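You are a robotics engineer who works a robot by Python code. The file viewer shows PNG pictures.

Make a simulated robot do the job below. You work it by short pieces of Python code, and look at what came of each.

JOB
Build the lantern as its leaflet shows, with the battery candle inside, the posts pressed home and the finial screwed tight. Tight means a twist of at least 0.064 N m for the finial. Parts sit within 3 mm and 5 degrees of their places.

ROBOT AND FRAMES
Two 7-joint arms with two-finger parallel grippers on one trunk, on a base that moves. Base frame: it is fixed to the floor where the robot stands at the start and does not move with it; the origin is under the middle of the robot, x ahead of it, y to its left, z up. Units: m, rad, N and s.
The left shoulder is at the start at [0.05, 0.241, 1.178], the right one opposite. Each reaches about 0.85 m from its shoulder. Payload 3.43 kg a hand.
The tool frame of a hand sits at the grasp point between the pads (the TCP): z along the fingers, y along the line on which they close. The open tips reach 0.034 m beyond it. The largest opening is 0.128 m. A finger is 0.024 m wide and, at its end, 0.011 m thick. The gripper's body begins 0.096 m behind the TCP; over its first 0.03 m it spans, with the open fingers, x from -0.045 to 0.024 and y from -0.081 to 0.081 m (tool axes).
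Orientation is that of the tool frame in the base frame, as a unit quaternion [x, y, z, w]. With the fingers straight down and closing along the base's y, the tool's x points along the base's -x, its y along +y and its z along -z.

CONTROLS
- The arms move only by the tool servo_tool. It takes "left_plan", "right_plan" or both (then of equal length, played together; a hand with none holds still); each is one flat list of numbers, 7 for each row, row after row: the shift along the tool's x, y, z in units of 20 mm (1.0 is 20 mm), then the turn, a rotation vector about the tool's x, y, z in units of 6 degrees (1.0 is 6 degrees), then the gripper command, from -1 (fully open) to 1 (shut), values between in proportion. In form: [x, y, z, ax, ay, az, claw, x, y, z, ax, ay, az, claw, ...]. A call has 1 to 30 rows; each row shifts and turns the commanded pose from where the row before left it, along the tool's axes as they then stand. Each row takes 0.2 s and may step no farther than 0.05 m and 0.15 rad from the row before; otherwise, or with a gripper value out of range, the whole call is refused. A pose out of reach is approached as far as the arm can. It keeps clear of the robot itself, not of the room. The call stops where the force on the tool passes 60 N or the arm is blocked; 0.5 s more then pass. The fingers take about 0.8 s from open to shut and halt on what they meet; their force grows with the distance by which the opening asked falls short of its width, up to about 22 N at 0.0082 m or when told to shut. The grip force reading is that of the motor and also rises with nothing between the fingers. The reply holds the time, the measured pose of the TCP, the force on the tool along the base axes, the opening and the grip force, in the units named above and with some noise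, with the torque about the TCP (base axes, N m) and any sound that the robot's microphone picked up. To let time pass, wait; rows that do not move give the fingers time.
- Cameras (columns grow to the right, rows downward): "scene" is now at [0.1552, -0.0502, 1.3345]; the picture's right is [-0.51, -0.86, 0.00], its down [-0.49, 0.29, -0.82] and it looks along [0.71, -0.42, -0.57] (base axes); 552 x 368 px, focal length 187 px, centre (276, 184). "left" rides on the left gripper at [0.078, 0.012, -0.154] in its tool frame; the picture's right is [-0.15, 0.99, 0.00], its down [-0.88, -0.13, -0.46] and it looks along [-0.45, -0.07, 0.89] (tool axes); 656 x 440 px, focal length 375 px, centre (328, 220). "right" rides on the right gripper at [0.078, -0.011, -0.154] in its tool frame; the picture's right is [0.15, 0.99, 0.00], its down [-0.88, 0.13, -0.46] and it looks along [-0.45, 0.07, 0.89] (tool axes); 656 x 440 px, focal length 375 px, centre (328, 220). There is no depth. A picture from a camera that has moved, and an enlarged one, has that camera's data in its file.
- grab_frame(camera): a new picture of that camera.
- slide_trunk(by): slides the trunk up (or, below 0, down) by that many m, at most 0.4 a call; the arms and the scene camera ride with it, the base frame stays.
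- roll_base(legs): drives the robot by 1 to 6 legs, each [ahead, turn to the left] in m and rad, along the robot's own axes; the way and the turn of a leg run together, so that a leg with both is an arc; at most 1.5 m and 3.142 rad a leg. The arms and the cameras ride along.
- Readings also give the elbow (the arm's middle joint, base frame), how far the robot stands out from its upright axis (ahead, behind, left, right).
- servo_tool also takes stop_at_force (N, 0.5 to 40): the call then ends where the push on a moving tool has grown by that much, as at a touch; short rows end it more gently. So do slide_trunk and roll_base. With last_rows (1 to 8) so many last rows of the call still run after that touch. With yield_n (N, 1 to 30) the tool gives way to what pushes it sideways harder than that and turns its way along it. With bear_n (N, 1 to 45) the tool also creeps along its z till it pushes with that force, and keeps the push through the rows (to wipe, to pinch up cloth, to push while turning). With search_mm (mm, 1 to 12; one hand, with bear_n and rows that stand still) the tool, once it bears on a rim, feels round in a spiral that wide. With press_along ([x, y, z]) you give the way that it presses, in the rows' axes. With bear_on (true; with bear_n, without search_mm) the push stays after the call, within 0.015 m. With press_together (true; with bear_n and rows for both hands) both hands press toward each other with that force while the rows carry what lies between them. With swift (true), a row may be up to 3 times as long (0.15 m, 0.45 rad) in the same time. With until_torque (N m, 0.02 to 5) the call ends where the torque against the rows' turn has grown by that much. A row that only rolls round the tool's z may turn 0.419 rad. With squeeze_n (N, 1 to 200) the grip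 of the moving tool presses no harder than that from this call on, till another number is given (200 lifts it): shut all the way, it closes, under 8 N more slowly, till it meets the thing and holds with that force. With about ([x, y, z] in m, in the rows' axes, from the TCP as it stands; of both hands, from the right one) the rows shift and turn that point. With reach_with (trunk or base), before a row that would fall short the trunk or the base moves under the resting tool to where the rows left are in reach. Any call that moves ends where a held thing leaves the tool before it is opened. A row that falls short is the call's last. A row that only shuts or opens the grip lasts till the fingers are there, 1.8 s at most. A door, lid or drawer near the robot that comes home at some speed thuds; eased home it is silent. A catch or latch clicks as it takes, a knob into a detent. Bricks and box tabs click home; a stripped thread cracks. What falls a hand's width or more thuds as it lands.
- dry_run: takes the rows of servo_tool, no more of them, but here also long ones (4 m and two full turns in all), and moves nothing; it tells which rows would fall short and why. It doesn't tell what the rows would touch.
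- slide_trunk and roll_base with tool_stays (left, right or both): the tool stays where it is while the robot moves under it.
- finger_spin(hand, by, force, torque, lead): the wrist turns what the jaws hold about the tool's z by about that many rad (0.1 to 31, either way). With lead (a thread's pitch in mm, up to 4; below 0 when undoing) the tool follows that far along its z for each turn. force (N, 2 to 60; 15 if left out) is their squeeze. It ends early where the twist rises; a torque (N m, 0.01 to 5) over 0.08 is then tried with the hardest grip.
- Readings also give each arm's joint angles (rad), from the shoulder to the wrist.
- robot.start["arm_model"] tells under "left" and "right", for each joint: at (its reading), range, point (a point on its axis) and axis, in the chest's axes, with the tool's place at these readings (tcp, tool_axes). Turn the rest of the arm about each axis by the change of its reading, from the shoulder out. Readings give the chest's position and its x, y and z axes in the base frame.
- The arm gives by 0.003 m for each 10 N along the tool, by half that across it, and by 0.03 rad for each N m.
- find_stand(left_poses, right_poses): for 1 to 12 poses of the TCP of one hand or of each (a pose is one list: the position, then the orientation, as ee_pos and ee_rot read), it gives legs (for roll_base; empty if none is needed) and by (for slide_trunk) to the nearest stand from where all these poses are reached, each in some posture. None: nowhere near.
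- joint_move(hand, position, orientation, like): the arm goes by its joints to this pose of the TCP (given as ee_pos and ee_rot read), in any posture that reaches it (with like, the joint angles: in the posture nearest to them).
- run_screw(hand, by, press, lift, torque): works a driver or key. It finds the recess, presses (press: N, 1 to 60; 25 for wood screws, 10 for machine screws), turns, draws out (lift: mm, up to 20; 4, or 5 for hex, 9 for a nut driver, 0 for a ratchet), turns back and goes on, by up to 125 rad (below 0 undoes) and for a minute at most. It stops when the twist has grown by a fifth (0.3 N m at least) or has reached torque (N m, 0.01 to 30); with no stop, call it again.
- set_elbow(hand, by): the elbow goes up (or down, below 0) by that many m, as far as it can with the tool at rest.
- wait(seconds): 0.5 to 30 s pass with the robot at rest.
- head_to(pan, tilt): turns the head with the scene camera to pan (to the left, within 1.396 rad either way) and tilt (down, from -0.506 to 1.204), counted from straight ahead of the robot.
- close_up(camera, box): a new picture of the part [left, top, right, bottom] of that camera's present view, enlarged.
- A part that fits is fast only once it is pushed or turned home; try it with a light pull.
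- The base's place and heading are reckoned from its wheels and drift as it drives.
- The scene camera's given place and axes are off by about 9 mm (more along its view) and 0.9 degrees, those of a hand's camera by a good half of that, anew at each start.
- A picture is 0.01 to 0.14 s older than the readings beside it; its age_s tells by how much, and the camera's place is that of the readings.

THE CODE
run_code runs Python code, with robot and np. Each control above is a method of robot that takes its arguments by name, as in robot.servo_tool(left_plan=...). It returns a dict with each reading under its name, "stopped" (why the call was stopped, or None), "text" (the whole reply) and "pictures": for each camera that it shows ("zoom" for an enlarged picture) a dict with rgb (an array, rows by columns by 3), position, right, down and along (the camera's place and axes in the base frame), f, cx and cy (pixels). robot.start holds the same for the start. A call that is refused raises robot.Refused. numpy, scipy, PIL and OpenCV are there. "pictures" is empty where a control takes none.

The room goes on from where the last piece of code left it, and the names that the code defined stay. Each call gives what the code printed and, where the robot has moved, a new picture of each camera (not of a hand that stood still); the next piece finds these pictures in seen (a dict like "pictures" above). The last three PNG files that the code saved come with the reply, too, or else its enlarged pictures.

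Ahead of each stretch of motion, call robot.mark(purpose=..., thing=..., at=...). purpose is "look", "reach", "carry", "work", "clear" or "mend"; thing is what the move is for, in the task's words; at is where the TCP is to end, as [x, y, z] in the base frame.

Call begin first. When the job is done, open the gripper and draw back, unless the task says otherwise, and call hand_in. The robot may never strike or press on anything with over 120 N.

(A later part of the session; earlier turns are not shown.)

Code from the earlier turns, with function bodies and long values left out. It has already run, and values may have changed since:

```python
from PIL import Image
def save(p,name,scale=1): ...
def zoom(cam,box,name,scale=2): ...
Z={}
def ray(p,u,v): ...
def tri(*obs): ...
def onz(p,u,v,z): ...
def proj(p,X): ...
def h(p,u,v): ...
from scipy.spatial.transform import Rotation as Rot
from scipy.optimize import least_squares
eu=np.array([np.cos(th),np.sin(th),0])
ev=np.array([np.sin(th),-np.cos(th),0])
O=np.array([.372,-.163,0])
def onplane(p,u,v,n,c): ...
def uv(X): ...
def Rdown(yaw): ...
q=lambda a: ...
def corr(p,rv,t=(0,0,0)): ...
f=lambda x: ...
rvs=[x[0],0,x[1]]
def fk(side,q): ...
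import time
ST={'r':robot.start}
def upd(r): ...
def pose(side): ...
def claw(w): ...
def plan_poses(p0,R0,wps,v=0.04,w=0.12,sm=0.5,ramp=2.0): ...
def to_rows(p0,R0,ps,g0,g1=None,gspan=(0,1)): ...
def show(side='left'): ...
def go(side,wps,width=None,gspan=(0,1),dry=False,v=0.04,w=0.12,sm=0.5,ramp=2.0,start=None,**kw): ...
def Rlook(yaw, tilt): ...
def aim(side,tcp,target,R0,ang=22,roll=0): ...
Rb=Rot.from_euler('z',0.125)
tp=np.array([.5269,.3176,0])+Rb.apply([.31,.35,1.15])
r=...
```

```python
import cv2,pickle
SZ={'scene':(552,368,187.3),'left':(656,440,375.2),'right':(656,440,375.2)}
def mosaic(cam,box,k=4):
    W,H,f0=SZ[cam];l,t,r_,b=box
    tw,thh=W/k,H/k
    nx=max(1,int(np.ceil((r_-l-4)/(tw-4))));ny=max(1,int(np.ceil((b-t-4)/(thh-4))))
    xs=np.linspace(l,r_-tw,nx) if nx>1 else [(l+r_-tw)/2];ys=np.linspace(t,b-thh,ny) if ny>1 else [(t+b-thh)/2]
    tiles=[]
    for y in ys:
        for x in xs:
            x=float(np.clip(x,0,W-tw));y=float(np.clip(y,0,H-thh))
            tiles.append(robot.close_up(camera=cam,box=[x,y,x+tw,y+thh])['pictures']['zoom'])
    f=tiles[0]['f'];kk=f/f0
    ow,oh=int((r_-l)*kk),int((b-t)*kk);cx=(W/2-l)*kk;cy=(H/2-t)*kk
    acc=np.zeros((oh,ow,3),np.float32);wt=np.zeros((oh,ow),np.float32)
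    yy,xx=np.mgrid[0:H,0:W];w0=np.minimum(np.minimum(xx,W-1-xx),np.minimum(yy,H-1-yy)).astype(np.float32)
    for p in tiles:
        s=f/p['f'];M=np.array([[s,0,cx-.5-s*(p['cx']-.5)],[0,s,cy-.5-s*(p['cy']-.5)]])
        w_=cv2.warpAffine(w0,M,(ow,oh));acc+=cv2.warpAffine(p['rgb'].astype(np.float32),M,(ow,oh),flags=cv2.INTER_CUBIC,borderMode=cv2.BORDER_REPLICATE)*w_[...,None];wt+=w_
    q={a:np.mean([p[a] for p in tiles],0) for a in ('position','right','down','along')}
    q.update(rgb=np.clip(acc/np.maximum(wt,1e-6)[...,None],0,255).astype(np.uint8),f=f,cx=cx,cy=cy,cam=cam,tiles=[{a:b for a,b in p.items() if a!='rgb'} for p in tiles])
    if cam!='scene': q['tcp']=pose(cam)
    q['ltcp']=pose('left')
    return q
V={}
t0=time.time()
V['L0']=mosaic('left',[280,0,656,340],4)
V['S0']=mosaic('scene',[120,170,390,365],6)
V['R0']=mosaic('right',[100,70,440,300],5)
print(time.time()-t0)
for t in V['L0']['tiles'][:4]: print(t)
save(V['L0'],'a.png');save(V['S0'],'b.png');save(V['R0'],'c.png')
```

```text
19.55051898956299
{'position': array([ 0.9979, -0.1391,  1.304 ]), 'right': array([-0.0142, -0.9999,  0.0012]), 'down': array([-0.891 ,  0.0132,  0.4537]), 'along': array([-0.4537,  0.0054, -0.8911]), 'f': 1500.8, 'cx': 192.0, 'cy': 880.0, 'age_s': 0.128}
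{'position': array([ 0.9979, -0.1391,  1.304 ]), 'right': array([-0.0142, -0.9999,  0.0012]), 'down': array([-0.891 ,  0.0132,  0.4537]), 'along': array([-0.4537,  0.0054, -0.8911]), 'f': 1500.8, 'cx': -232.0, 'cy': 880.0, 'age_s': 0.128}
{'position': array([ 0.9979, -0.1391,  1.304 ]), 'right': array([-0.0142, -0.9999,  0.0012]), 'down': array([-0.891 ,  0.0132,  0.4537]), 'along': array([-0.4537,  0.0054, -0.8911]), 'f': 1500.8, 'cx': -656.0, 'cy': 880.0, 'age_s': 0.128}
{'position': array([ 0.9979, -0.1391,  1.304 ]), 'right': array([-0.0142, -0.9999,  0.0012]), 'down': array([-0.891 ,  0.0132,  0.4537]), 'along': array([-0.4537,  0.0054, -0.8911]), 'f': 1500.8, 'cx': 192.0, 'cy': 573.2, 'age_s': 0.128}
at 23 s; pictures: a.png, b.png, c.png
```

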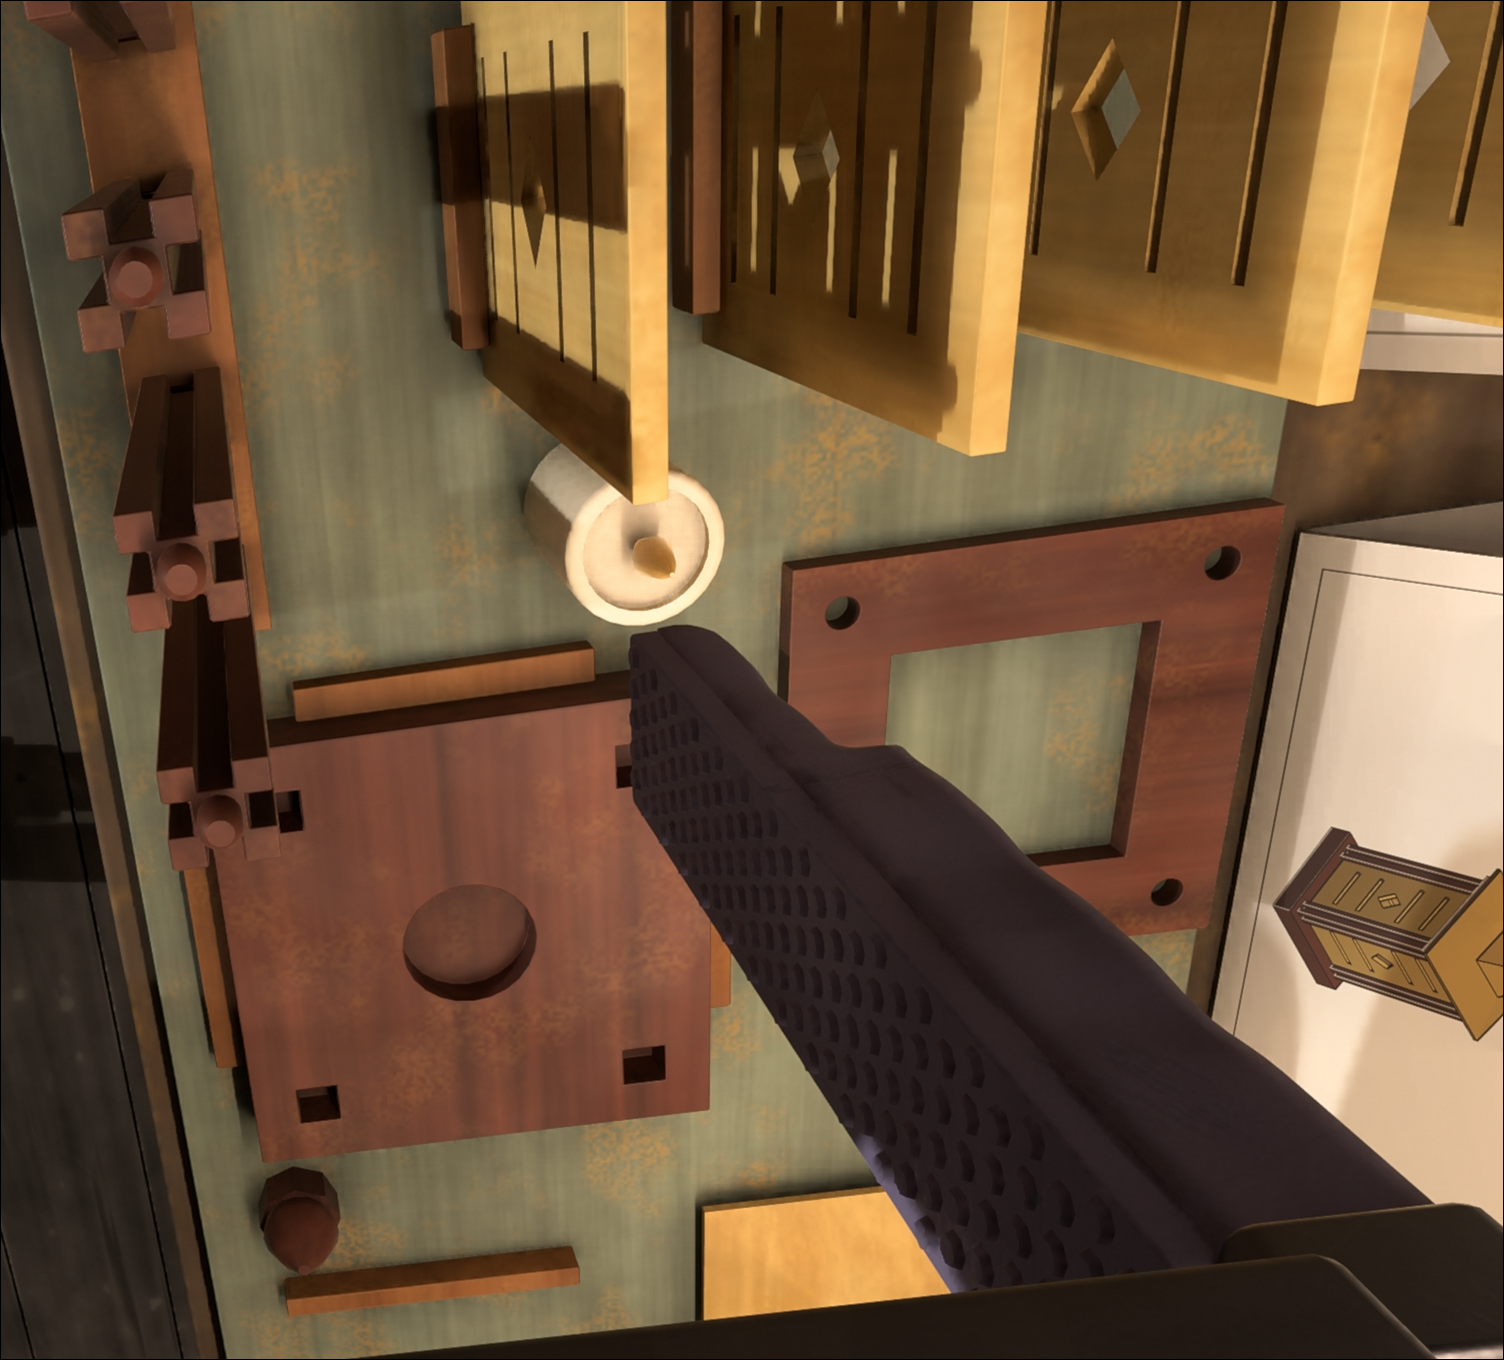

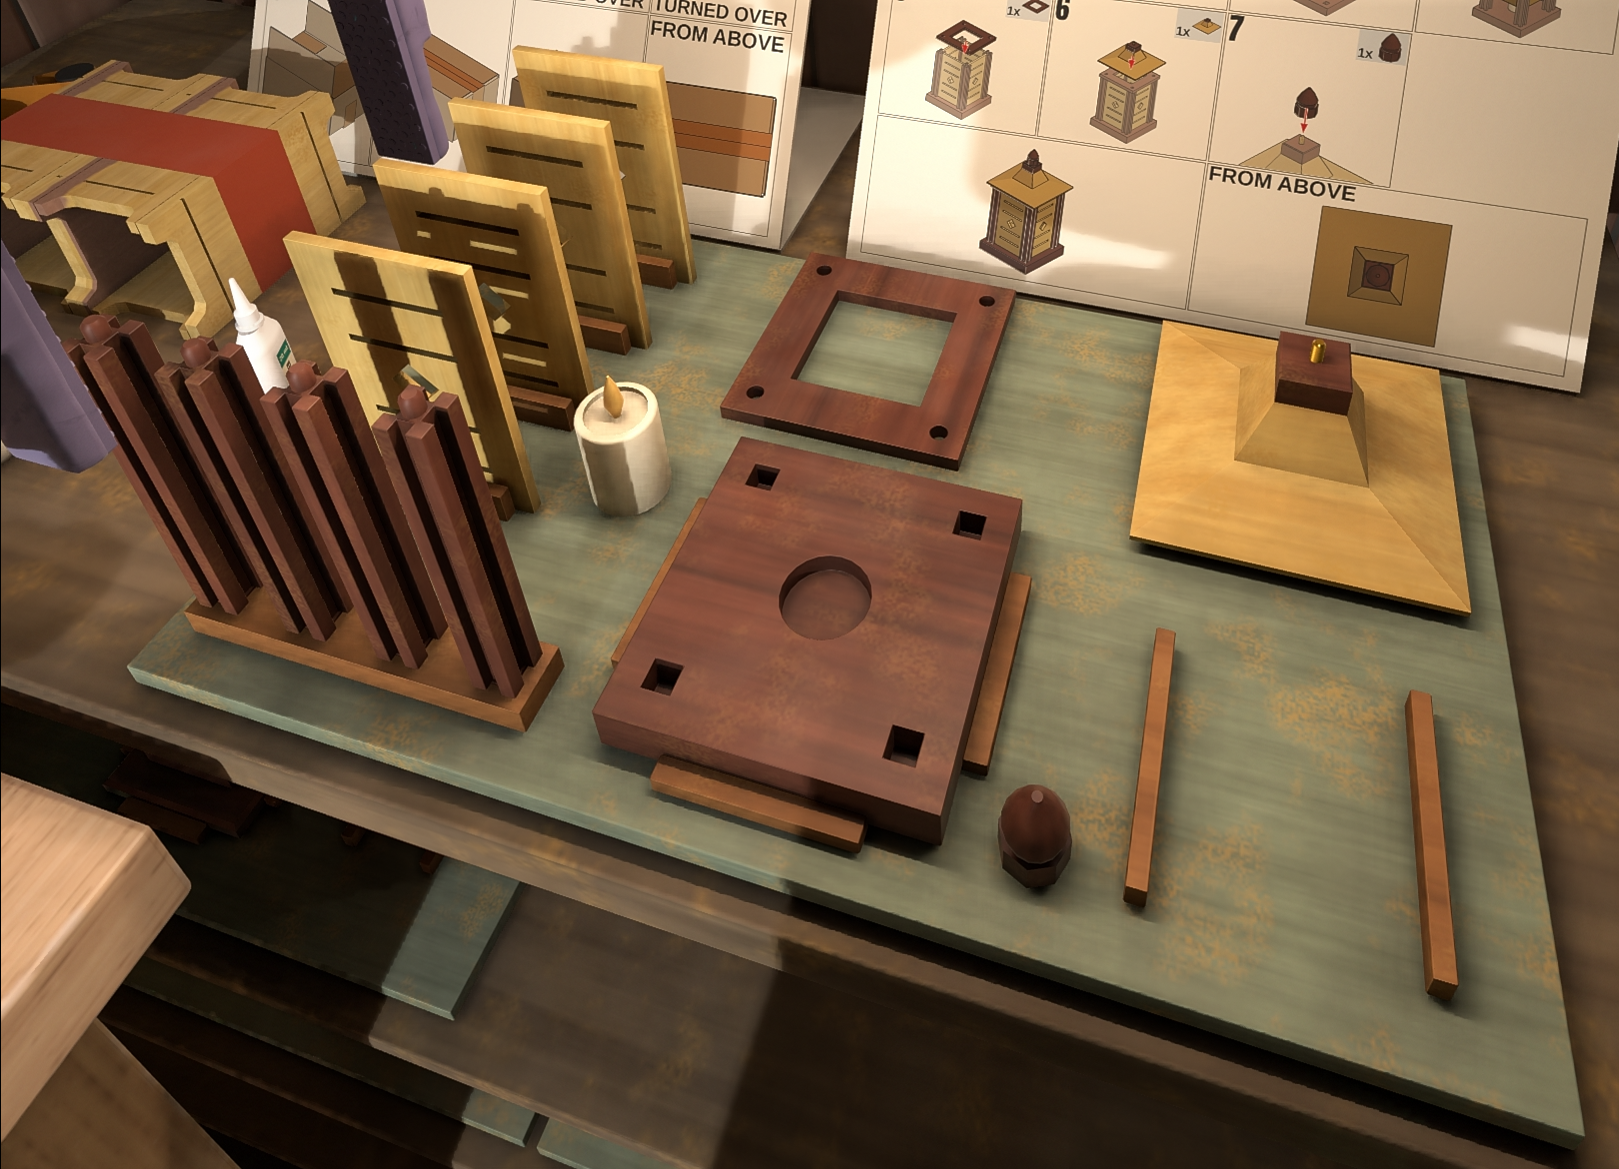

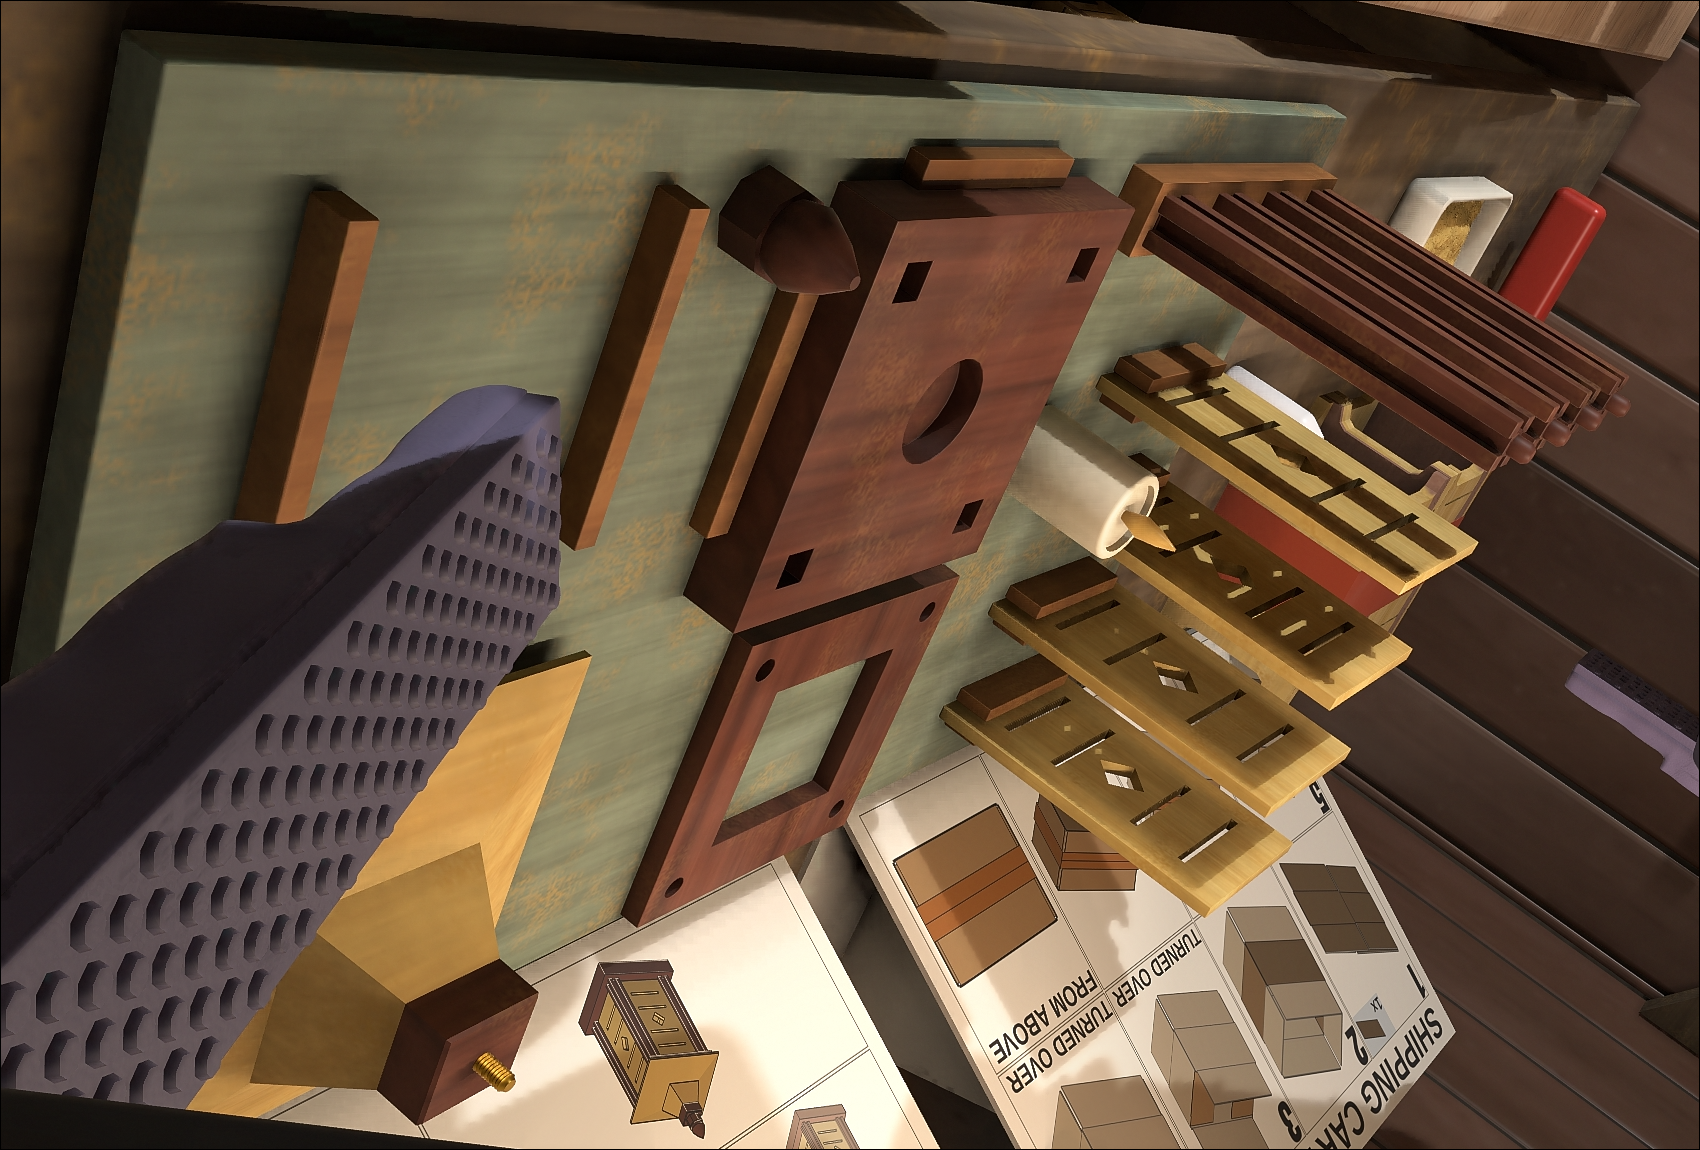

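```python
OBS={}
OBS['S0']=dict(bBL=(741,437),bBR=(1021,499),bFR=(941,816),bFL=(593,711),hBL=(762.5,477),hBR=(969,524),hFR=(903,744.5),hFL=(662.5,677),
 fBL=(812,252),fBR=(1015,289),fFR=(959,458),fFL=(721,407),gBL=(823.5,270.5),gBR=(987,301),gFR=(938.5,432),gFL=(755,392),iBL=(838,290),iBR=(956,312),iFR=(920,406),iFL=(792,378),
 p1r=(466,274),p1l=(283,238),p2r=(541,194),p2l=(374,164),p3r=(606,127),p3l=(448,103),p4r=(660,70),p4l=(513,50),r2fl=(1125,890),r2fr=(1147,893),r2bl=(1157,628),r2br=(1175,630),tip=(1037,796),oFL=(1130,536),
 r1fl=(1429,980),r1fr=(1458,984),kFR=(1353,386),kFL=(1277,373),kBL=(1280,332),kBR=(1350,343),xFR=(1584,1137),xFL=(127,665),cflame=(609,375))
OBS['L0']=dict(bFR=(262,1162),bBR=(709,1108),hFR=(318.5,1104),hBR=(644,1064.5),fFL=(792,570),fBL=(1284,504),fBR=(1207,927),gFL=(842,612.5),gBL=(1221.5,562.5),gBR=(1166.5,891.5),iFL=(890,656),iBL=(1160,621),iBR=(1126,856),
 p1r=(634,504),p2r=(971,456),p3r=(1317,406),tip=(304,1266),oFL=(703,1211),r2fl=(287,1293),r2fr=(289,1315),r2bl=(579,1262),r2br=(579,1282),cflame=(672,574))
OBS['R0']=dict(bFR=(896,221),bFL=(1134,209),bBL=(976,552),bBR=(733,633),hFR=(911,282),hFL=(1082.5,265),hBL=(967,516),hBR=(794.5,569),fFR=(750,643),fFL=(959,575),fBL=(843,824),fBR=(639,926),
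 gFR=(765,670),gFL=(927.5,612),gBL=(836,808),gBR=(674,887),iFR=(775,692),iFL=(892,649),iBL=(828,792),iBR=(715,845),p1r=(1409,589),p1l=(1478,542),p2r=(1339,703),p2l=(1412,648),p3r=(1274,809),p3l=(1351,749),p4r=(1211,910),p4l=(1291,843),
 tip=(854,284),oFL=(591,655),r2fl=(710,209),r2fr=(690,209),r2bl=(594,547),r2br=(577,550),r1fl=(379,220),r1fr=(350,221),kFL=(538,992),kFR=(447,1039),kBR=(421,1124),xFR=(164,61),xFL=(1346,117),cflame=(1174,549))
def camv(name,C): 
    p=V[name];c=C[p['cam']];return corr(p,c[:3],c[3:])
def bundle(OBS,C0=None,extra=None):
    cams=['scene','left','right']
    C=C0 or {c:np.zeros(6) for c in cams}
    names=sorted({n for o in OBS.values() for n in o if sum(n in oo for oo in OBS.values())>1})
    X0=np.array([tri(*[(camv(v,C),*o[n]) for v,o in OBS.items() if n in o])[0] for n in names])
    idx={n:i for i,n in enumerate(names)}
    groups=[[idx[n] for n in names if n[0] in g] for g in ('bh','fgi','p','r','x')]
    def un(x): return {c:x[6*i:6*i+6] for i,c in enumerate(cams)},x[18:].reshape(-1,3)
    def res(x,det=False):
        C,X=un(x);R=[];D={}
        for v,o in OBS.items():
            ns=[n for n in o if n in idx]
            e=proj(camv(v,C),X[[idx[n] for n in ns]])-np.array([o[n] for n in ns]);R.append(e.ravel());D[v]=(ns,e)
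        if det: return D
        for c in cams:
            s=1 if c=='scene' else .58
            R.append(C[c][:3]/(.009*s));R.append(C[c][3:]/(.0052*s))
        for g in groups:
            if g: R.append((X[g,2]-X[g,2].mean())/.0001)
        if extra: R.append(extra(C,{n:X[i] for n,i in idx.items()}))
        return np.concatenate(R)
    s=least_squares(res,np.r_[np.concatenate([C[c] for c in cams]),X0.ravel()],loss='soft_l1',f_scale=2,x_scale=.001)
    C,X=un(s.x)
    for v,(ns,e) in res(s.x,True).items(): print(v,'rms',np.sqrt((e**2).mean()).round(2),[(n,x.round(1)) for n,x in zip(ns,e) if np.abs(x).max()>2.2])
    return C,{n:X[i] for n,i in idx.items()}
C,P=bundle(OBS)
for c in C: print(c,np.degrees(C[c][:3]),C[c][3:]*1000)
for n in P: print(n,P[n],uv(P[n]))
V['LF0']=mosaic('left',[0,140,656,420],3);save(V['LF0'],'a.png')
```

```text
S0 rms 1.15 [('fFR', array([0.4, 2.8])), ('r2fl', array([-0.7, -4.8])), ('r1fl', array([ 3.4, -1.4])), ('kFR', array([-0.9,  4.6])), ('kFL', array([-0.8,  2.6]))]
L0 rms 0.83 [('r2fl', array([-0.8,  3.5])), ('r2bl', array([0.2, 2.3]))]
R0 rms 1.01 [('fFR', array([1.8, 2.4])), ('iBR', array([-2.4,  0.8])), ('p1r', array([-2.9, -3.4])), ('p2r', array([-2.6, -1.4])), ('p3r', array([-2.3,  0.1]))]
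scene [ 0.0787 -0.5181  0.6962] [-2.656  -5.1108 -4.528 ]
left [ 0.5843 -0.3618 -0.3388] [ 3.2198 -0.2041  2.3711]
right [ 0.22   -0.0523 -0.2369] [ 1.1326 -1.8223 -0.5753]
bBL [ 0.8635 -0.2768  0.9178] [0.474  0.1729 0.9178]
bBR [ 0.7266 -0.2956  0.9178] [0.3358 0.1748 0.9178]
bFL [ 0.8446 -0.1402  0.9178] [0.4719 0.0349 0.9178]
bFR [ 0.7072 -0.1584  0.9178] [0.3332 0.0362 0.9178]
cflame [ 0.9078 -0.2462  0.9698] [0.5217 0.1479 0.9698]
fBL [ 0.9071 -0.424   0.9049] [0.4993 0.3242 0.9049]
fBR [ 0.7821 -0.4396  0.905 ] [0.3734 0.3245 0.905 ]
fFL [ 0.891  -0.2985  0.9049] [0.4986 0.1977 0.9049]
fFR [ 0.765  -0.3141  0.9049] [0.3716 0.1979 0.9049]
gBL [ 0.892  -0.412   0.9049] [0.4858 0.3105 0.9049]
gBR [ 0.7937 -0.4246  0.9049] [0.3867 0.311  0.9049]
gFL [ 0.8794 -0.3139  0.905 ] [0.4853 0.2116 0.905 ]
gFR [ 0.7813 -0.3265  0.9049] [0.3863 0.2122 0.9049]
hBL [ 0.8414 -0.2602  0.9178] [0.4541 0.1537 0.9178]
hBR [ 0.7431 -0.2737  0.9178] [0.3549 0.1551 0.9178]
hFL [ 0.8281 -0.162   0.9178] [0.4529 0.0546 0.9178]
hFR [ 0.7295 -0.1754  0.9178] [0.3533 0.0559 0.9178]
iBL [ 0.8762 -0.4001  0.9049] [0.4716 0.2967 0.9049]
iBR [ 0.8062 -0.409   0.905 ] [0.401  0.2971 0.905 ]
iFL [ 0.8668 -0.3294  0.9049] [0.4709 0.2255 0.9049]
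iFR [ 0.7963 -0.3383  0.9049] [0.3998 0.2257 0.9049]
kBR [ 0.6033 -0.4014  0.9654] [0.2005 0.2648 0.9654]
kFL [ 0.6317 -0.3686  0.9637] [0.2327 0.2357 0.9637]
kFR [ 0.5992 -0.3716  0.9645] [0.2001 0.2347 0.9645]
oFL [ 0.6777 -0.3041  0.9066] [0.2863 0.1773 0.9066]
p1l [ 1.0275 -0.2022  1.0454] [0.6459 0.1188 1.0454]
p1r [ 0.9401 -0.2147  1.0455] [0.5575 0.1206 1.0455]
p2l [ 1.0341 -0.257   1.0454] [0.6457 0.174  1.0454]
p2r [ 0.9475 -0.2697  1.0455] [0.5583 0.1761 1.0455]
p3l [ 1.0418 -0.3118  1.0454] [0.6466 0.2294 1.0454]
p3r [ 0.955  -0.3245  1.0454] [0.559  0.2313 1.0454]
p4l [ 1.0485 -0.367   1.0454] [0.6466 0.2849 1.0454]
p4r [ 0.9615 -0.3792  1.0454] [0.5588 0.2864 1.0454]
r1fl [ 0.5444 -0.1805  0.9073] [0.169  0.0384 0.9073]
r1fr [ 0.5371 -0.1817  0.9073] [0.1616 0.0386 0.9073]
r2bl [ 0.6562 -0.2654  0.9073] [0.2696 0.1362 0.9073]
r2br [ 0.649  -0.266   0.9074] [0.2624 0.136  0.9074]
r2fl [ 0.6427 -0.1674  0.9073] [0.2682 0.0374 0.9073]
r2fr [ 0.635  -0.1683  0.9074] [0.2604 0.0373 0.9074]
tip [ 0.6768 -0.1714  0.9316] [0.3015 0.0455 0.9316]
xFL [ 1.0501 -0.0877  0.8951] [0.6822 0.0079 0.8951]
xFR [ 0.4983 -0.1618  0.8951] [0.1255 0.0142 0.8951]
at 23 s; pictures: a.png
```

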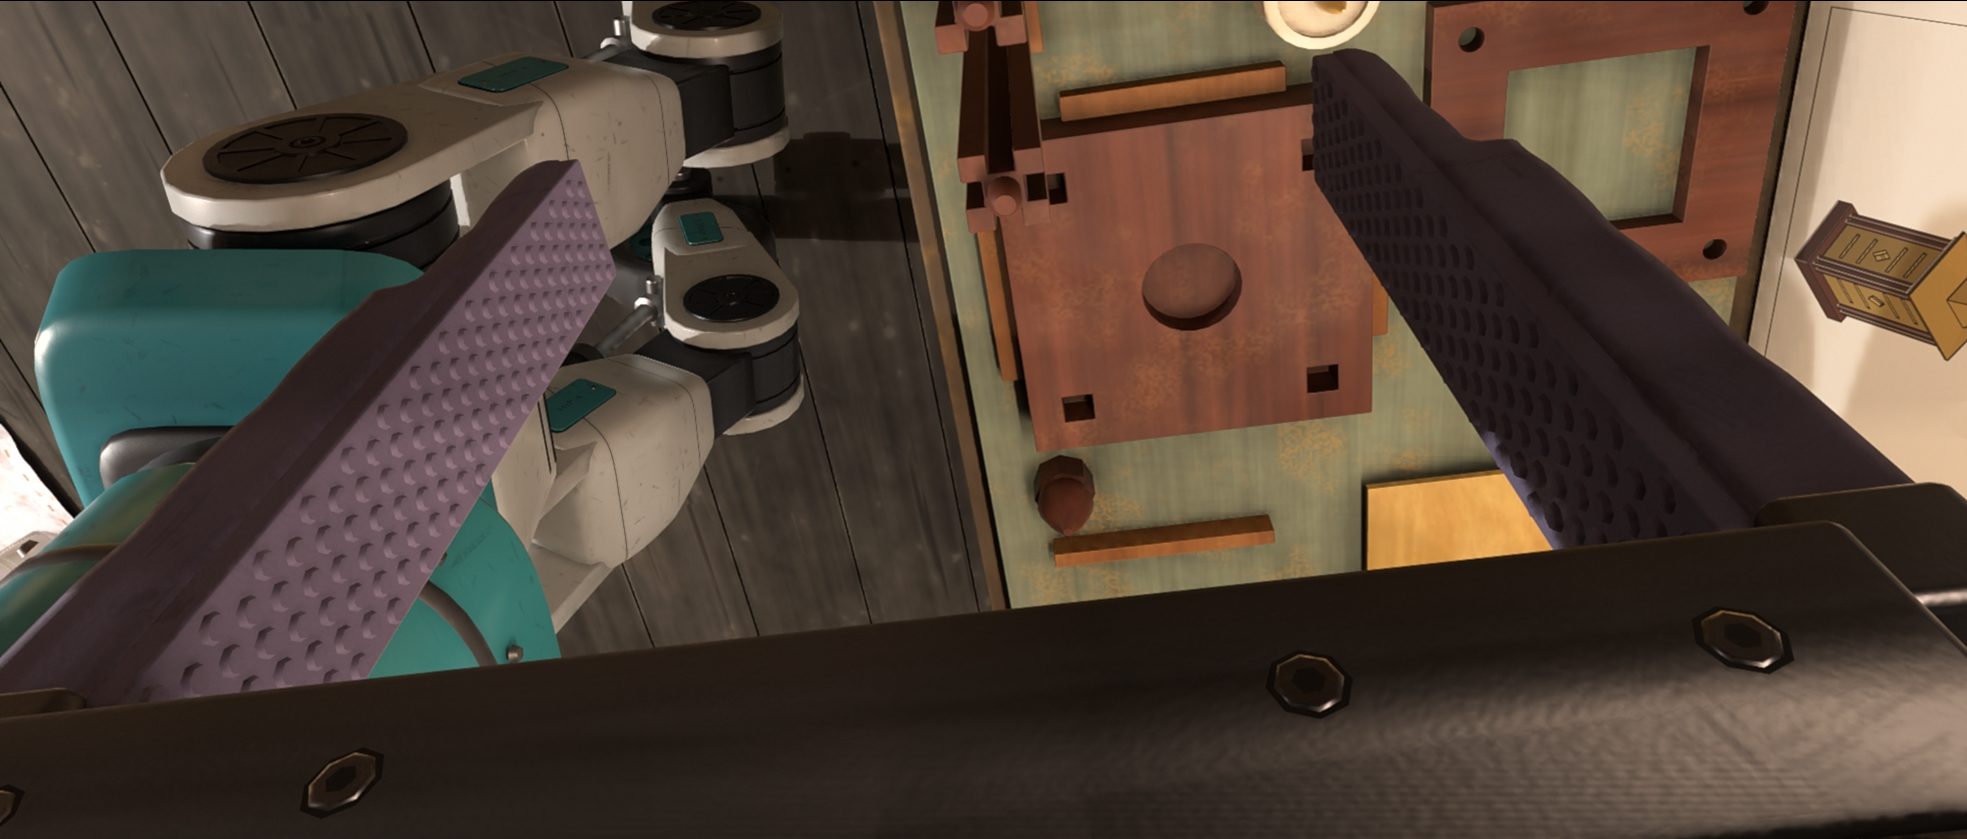

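```python
def draw(p,segs,name,box=None,scale=1,col=(0,255,0),pts=()):
    im=p['rgb'].copy();o=np.zeros(2)
    if box is not None:
        box=[max(0,int(b)) for b in box];im=im[box[1]:box[3],box[0]:box[2]].copy();o=np.array(box[:2])
    if scale!=1: im=cv2.resize(im,None,fx=scale,fy=scale,interpolation=cv2.INTER_CUBIC)
    f=lambda X: tuple(np.round(((proj(p,X)-o)*scale-.5)*16).astype(int).tolist())
    for s in segs: cv2.line(im,f(s[0]),f(s[1]),s[2] if len(s)>2 else col,1,cv2.LINE_AA,4)
    for X in pts: cv2.circle(im,f(X),40,(255,0,0),1,cv2.LINE_AA,4)
    if name: Image.fromarray(im).save(name)
    return im
def fingers(tcp,w,a=.012):
    p,R=tcp;S=[]
    for s in (-1,1):
        c=[p+R.apply(x) for x in ([a,s*w/2,-.06],[a,s*w/2,.034],[-a,s*w/2,.034],[-a,s*w/2,-.06])]
        S+=[(c[i],c[i+1]) for i in range(3)]
    return S
V['SF0']=mosaic('scene',[50,100,210,255],6);V['RF0']=mosaic('right',[405,120,575,250],6)
draw(camv('LF0',C),fingers(pose('left'),.1278),'a.png')
draw(camv('SF0',C),fingers(pose('left'),.1278),'b.png',scale=1.5)
draw(camv('RF0',C),fingers(pose('left'),.1278),'c.png',scale=1.5);
```

```text
at 23 s; pictures: a.png, b.png, c.png
```

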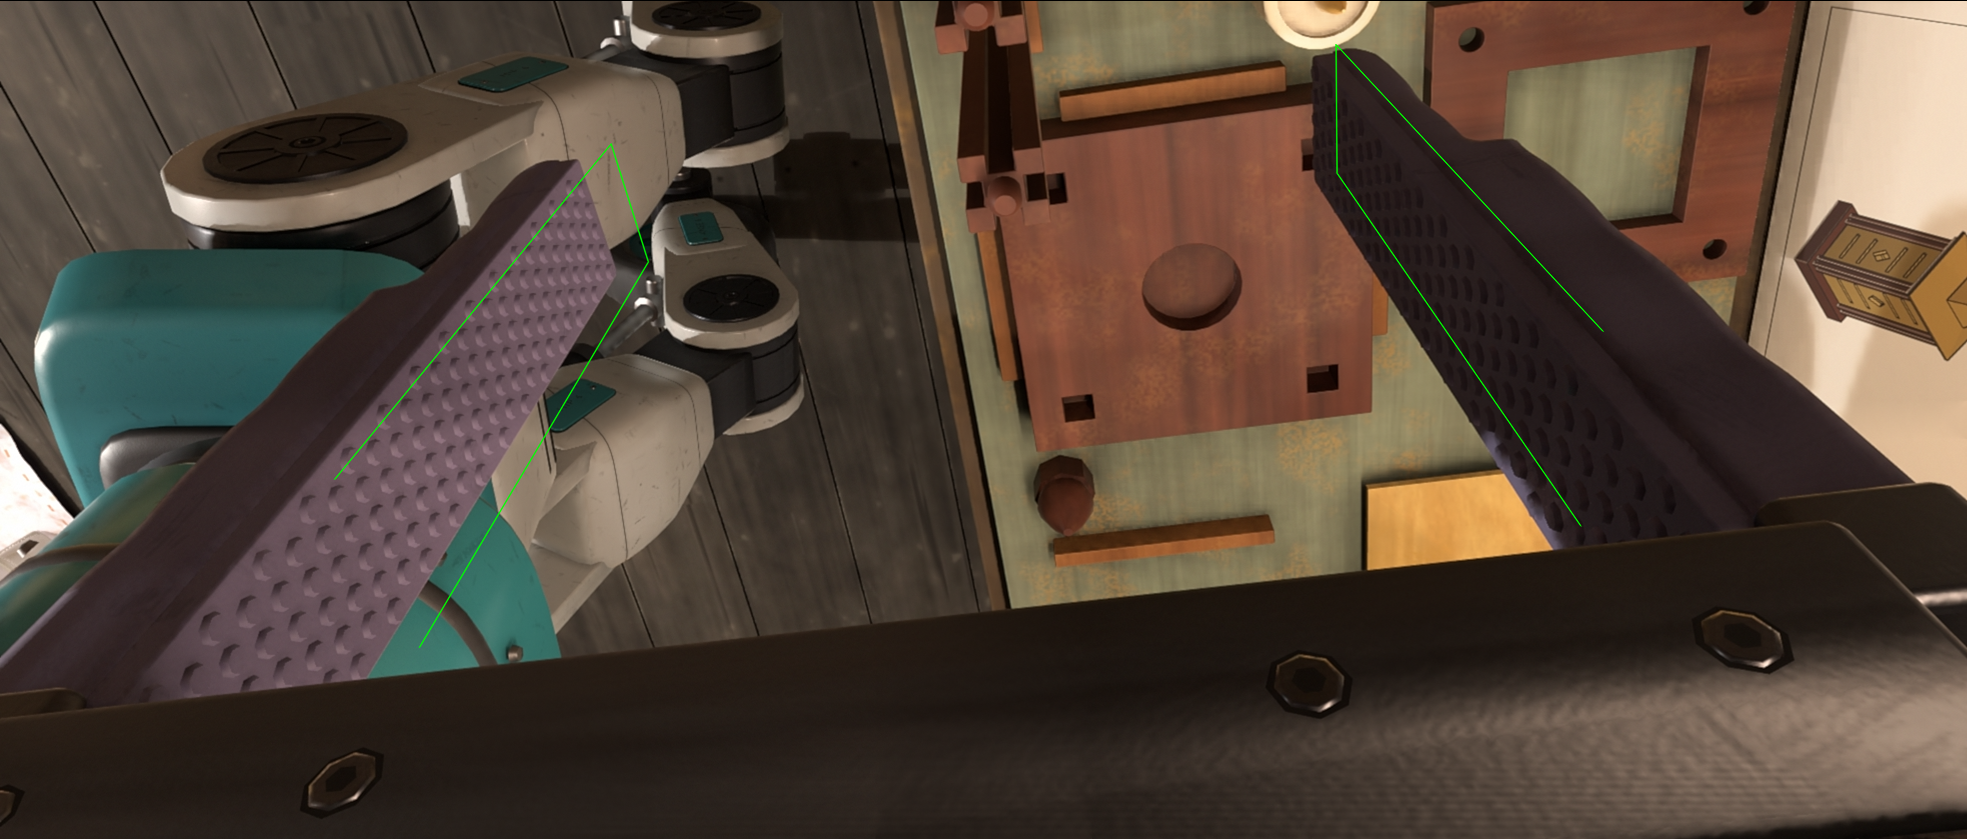

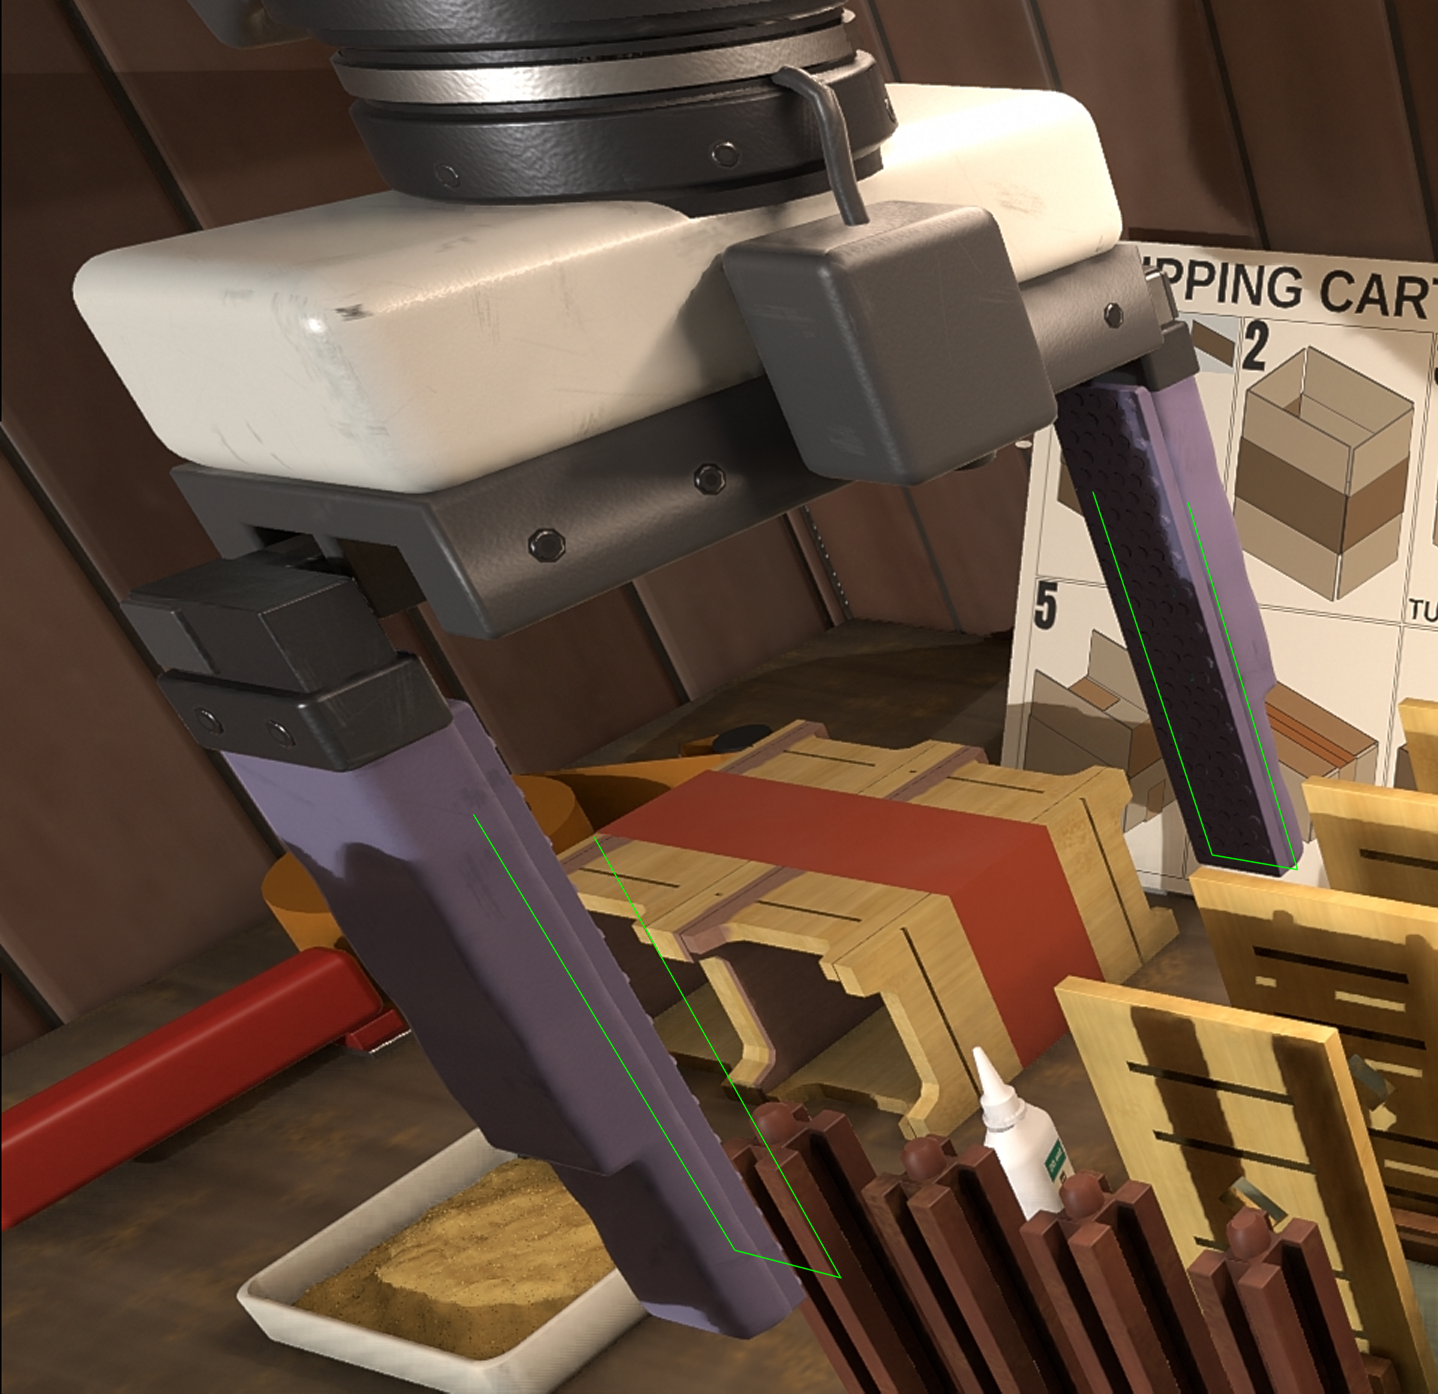

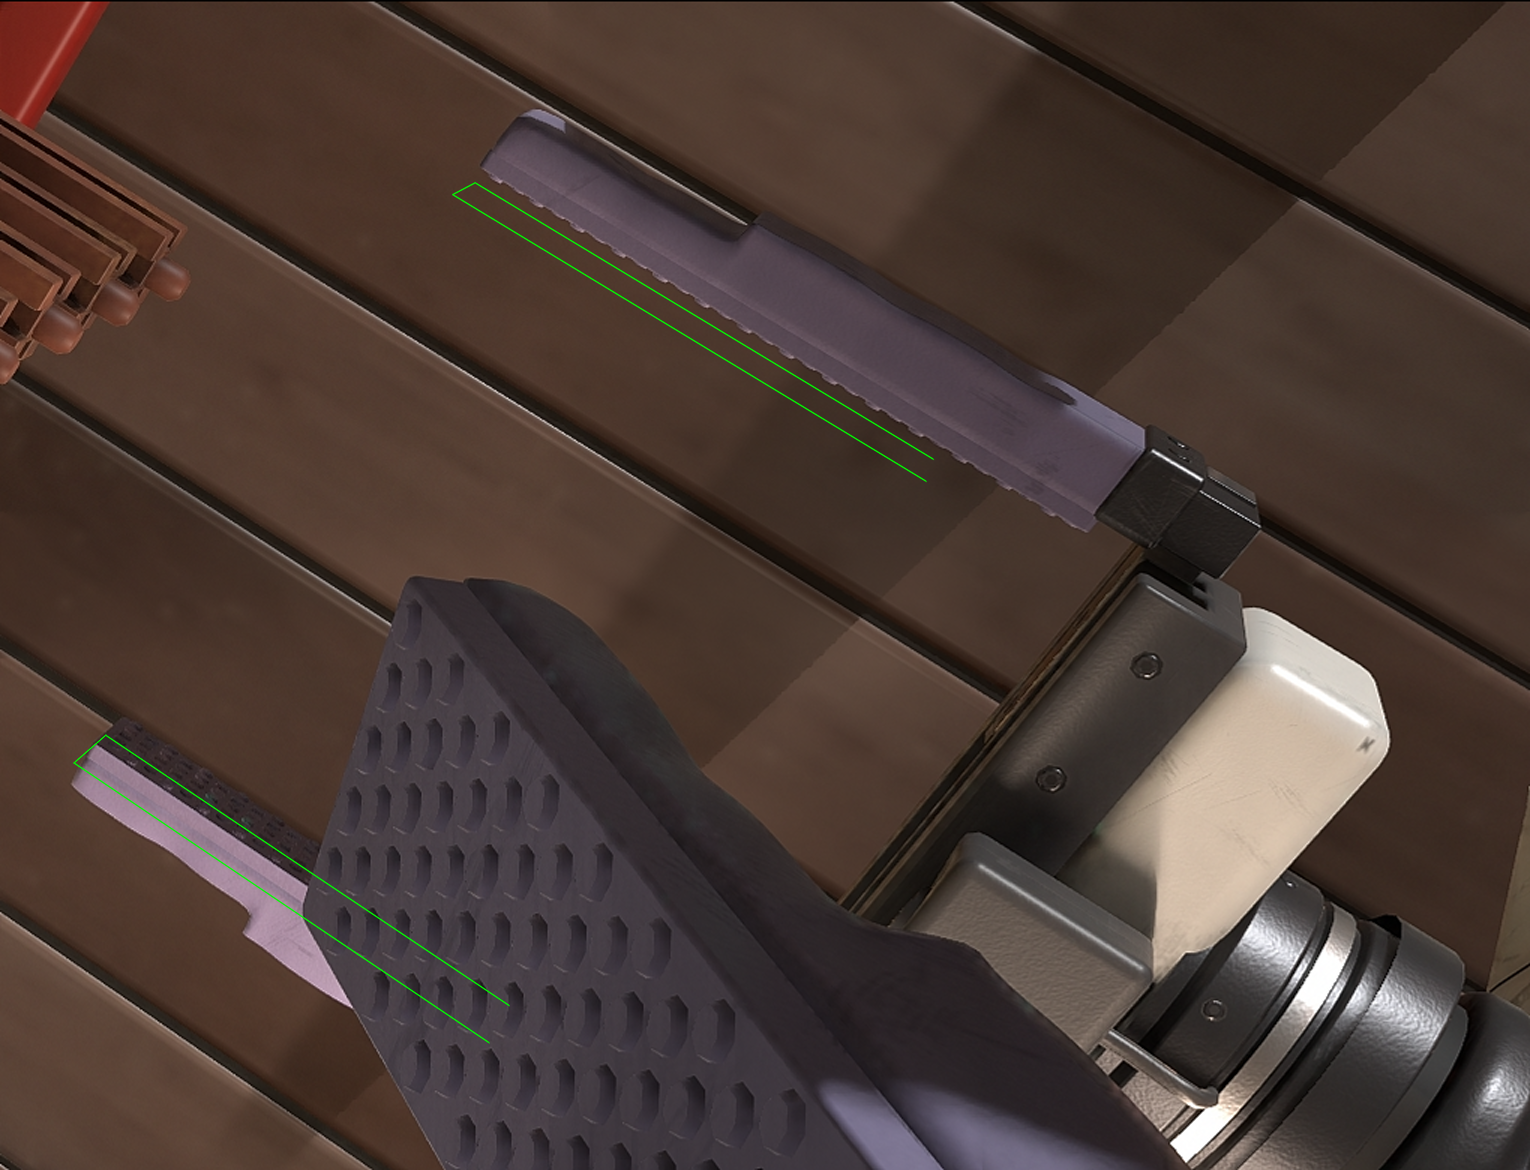

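```python
HOBS={}
HOBS['LF0']={('s',1,-1):(343,783),('s',1,1):(1309,684),('t',1,1):(1743,640),('c',1,-1):(578,161),('c',-1,-1):(616,270),('c',1,1):(1312,56),('c',-1,1):(1315,180)}
HOBS['SF0']={k:(a/1.5,b/1.5) for k,(a,b) in {('t',-1,-1):(547,545),('s',-1,-1):(710,479),('t',-1,1):(1113,315),('c',1,1):(1198,863),('c',-1,1):(1282,877),('c',-1,-1):(806,1298)}.items()}
HOBS['RF0']={k:(a/1.5,b/1.5) for k,(a,b) in {('t',-1,-1):(1146,664),('s',-1,-1):(1051,778),('c',-1,-1):(480,168),('c',1,1):(120,717),('c',-1,1):(93,745)}.items()}
for n in ('LF0','SF0','RF0'): V[n]['w']=.1278
for k in ('kFR','r2fl','r1fl'): OBS['S0'].pop(k,None)
for k in ('kFR',): OBS['R0'].pop(k,None)
def hpt(k,H,w):
    t,a,b=k
    return {'s':[a*H[0],b*H[1],H[3]],'t':[a*H[0],b*H[2],H[3]],'c':[a*H[4],b*(w/2+H[5]),H[6]]}[t]
H0=np.array([.02,.028,.053,-.105,.0117,.0006,.034])
def bundle(OBS,HOBS,C0,H=H0,hw=.7):
    cams=['scene','left','right'];C=C0
    names=sorted({n for o in OBS.values() for n in o if sum(n in oo for oo in OBS.values())>1})
    X0=np.array([tri(*[(camv(v,C),*o[n]) for v,o in OBS.items() if n in o])[0] for n in names])
    idx={n:i for i,n in enumerate(names)}
    groups=[[idx[n] for n in names if n[0] in g] for g in ('bh','fgi','p','r','x')]
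    def un(x): return {c:x[6*i:6*i+6] for i,c in enumerate(cams)},x[18:25],x[25:].reshape(-1,3)
    def res(x,det=False):
        C,H,X=un(x);R=[];D={}
        for v,o in OBS.items():
            ns=[n for n in o if n in idx]
            e=proj(camv(v,C),X[[idx[n] for n in ns]])-np.array([o[n] for n in ns]);R.append(e.ravel());D[v]=(ns,e)
        for v,o in HOBS.items():
            p,Rr=V[v]['ltcp']
            e=proj(camv(v,C),p+Rr.apply([hpt(k,H,V[v]['w']) for k in o]))-np.array(list(o.values()));R.append(e.ravel()*hw);D[v+'h']=(list(o),e)
        if det: return D
        for c in cams:
            s=1 if c=='scene' else .58
            R.append(C[c][:3]/(.009*s));R.append(C[c][3:]/(.0052*s))
        for g in groups:
            if g: R.append((X[g,2]-X[g,2].mean())/.0001)
        R.append((H[4:]-H0[4:])/[.0005,.0003,.0004])
        return np.concatenate(R)
    s=least_squares(res,np.r_[np.concatenate([C[c] for c in cams]),H,X0.ravel()],loss='soft_l1',f_scale=2,x_scale=.001)
    C,H,X=un(s.x)
    for v,(ns,e) in res(s.x,True).items(): print(v,'rms',np.sqrt((e**2).mean()).round(2),[(n,x.round(1)) for n,x in zip(ns,e) if np.abs(x).max()>2.2])
    for c in C: print(c,np.degrees(C[c][:3]),C[c][3:]*1000)
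    print('H',H*1000)
    return C,H,{n:X[i] for n,i in idx.items()}
C,H,P=bundle(OBS,HOBS,C)
for n in P: print(n,P[n],uv(P[n]))
```

```text
S0 rms 0.84 [('fFR', array([0.5, 2.9])), ('p1r', array([-2.8, -0.6])), ('kFL', array([-0.8,  2.9]))]
L0 rms 0.75 [('iBR', array([-1.3, -2.3])), ('r2fl', array([-0.1,  2.3]))]
R0 rms 1.1 [('fFR', array([2. , 2.5])), ('iBR', array([-2.5,  1.2])), ('p1r', array([-2. , -4.9])), ('p2r', array([-1.9, -3. ]))]
LF0h rms 0.73 []
SF0h rms 0.99 []
RF0h rms 0.88 []
scene [ 0.1901 -0.2519  0.6655] [-3.0398 -6.3059 -1.0249]
left [ 0.521  -0.1472 -0.0841] [ 7.2771 -2.3673  3.3834]
right [ 0.1064 -0.1346 -0.2455] [-1.5603  0.949   0.3565]
H [  22.5601   29.235    53.3053 -104.3646   11.3636    0.6847   33.9534]
bBL [ 0.8641 -0.283   0.9162] [0.4738 0.1791 0.9162]
bBR [ 0.7267 -0.3014  0.9162] [0.3352 0.1806 0.9162]
bFL [ 0.8455 -0.1458  0.9162] [0.472  0.0406 0.9162]
bFR [ 0.7078 -0.1637  0.9162] [0.3332 0.0417 0.9162]
cflame [ 0.9085 -0.252   0.9683] [0.5216 0.1537 0.9683]
fBL [ 0.9072 -0.4307  0.9036] [0.4986 0.3309 0.9036]
fBR [ 0.7819 -0.4461  0.9036] [0.3723 0.3309 0.9036]
fFL [ 0.8914 -0.3046  0.9036] [0.4983 0.2038 0.9036]
fFR [ 0.765  -0.32    0.9036] [0.3709 0.2037 0.9036]
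gBL [ 0.8921 -0.4186  0.9036] [0.4851 0.3171 0.9036]
gBR [ 0.7935 -0.431   0.9036] [0.3857 0.3174 0.9036]
gFL [ 0.8798 -0.32    0.9036] [0.4849 0.2177 0.9036]
gFR [ 0.7813 -0.3325  0.9036] [0.3856 0.2181 0.9036]
hBL [ 0.842  -0.2662  0.9162] [0.454  0.1597 0.9162]
hBR [ 0.7433 -0.2795  0.9163] [0.3544 0.1609 0.9163]
hFL [ 0.8289 -0.1676  0.9162] [0.4529 0.0602 0.9162]
hFR [ 0.7301 -0.1809  0.9162] [0.3533 0.0614 0.9162]
iBL [ 0.8763 -0.4066  0.9036] [0.4708 0.3032 0.9036]
iBR [ 0.8061 -0.4154  0.9037] [0.4001 0.3034 0.9037]
iFL [ 0.8671 -0.3356  0.9036] [0.4704 0.2317 0.9036]
iFR [ 0.7964 -0.3444  0.9036] [0.3991 0.2318 0.9036]
kBR [ 0.6027 -0.4072  0.9642] [0.1993 0.2705 0.9642]
kFL [ 0.6313 -0.3743  0.9625] [0.2316 0.2414 0.9625]
oFL [ 0.6777 -0.3099  0.9051] [0.2855 0.183  0.9051]
p1l [ 1.0285 -0.2082  1.0442] [0.6461 0.1248 1.0442]
p1r [ 0.941  -0.22    1.0442] [0.5579 0.126  1.0442]
p2l [ 1.035  -0.2632  1.0442] [0.6459 0.1803 1.0442]
p2r [ 0.9483 -0.2752  1.0442] [0.5583 0.1816 1.0442]
p3l [ 1.0427 -0.3183  1.0442] [0.6468 0.2359 1.0442]
p3r [ 0.9556 -0.3302  1.0442] [0.5588 0.2371 1.0442]
p4l [ 1.0494 -0.3737  1.0442] [0.6467 0.2917 1.0442]
p4r [ 0.9624 -0.3859  1.0442] [0.5588 0.2932 1.0442]
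r1fr [ 0.5369 -0.1867  0.9057] [0.1608 0.0436 0.9057]
r2bl [ 0.6563 -0.271   0.9057] [0.269  0.1418 0.9057]
r2br [ 0.649  -0.2717  0.9058] [0.2617 0.1416 0.9058]
r2fl [ 0.6439 -0.173   0.9056] [0.2686 0.0431 0.9056]
r2fr [ 0.6353 -0.1735  0.9057] [0.2601 0.0426 0.9057]
tip [ 0.6773 -0.1767  0.9299] [0.3014 0.0508 0.9299]
xFL [ 1.0508 -0.0938  0.8936] [0.6822 0.014  0.8936]
xFR [ 0.498  -0.1667  0.8936] [0.1247 0.019  0.8936]
at 23 s; pictures: none, as the robot has not moved
```

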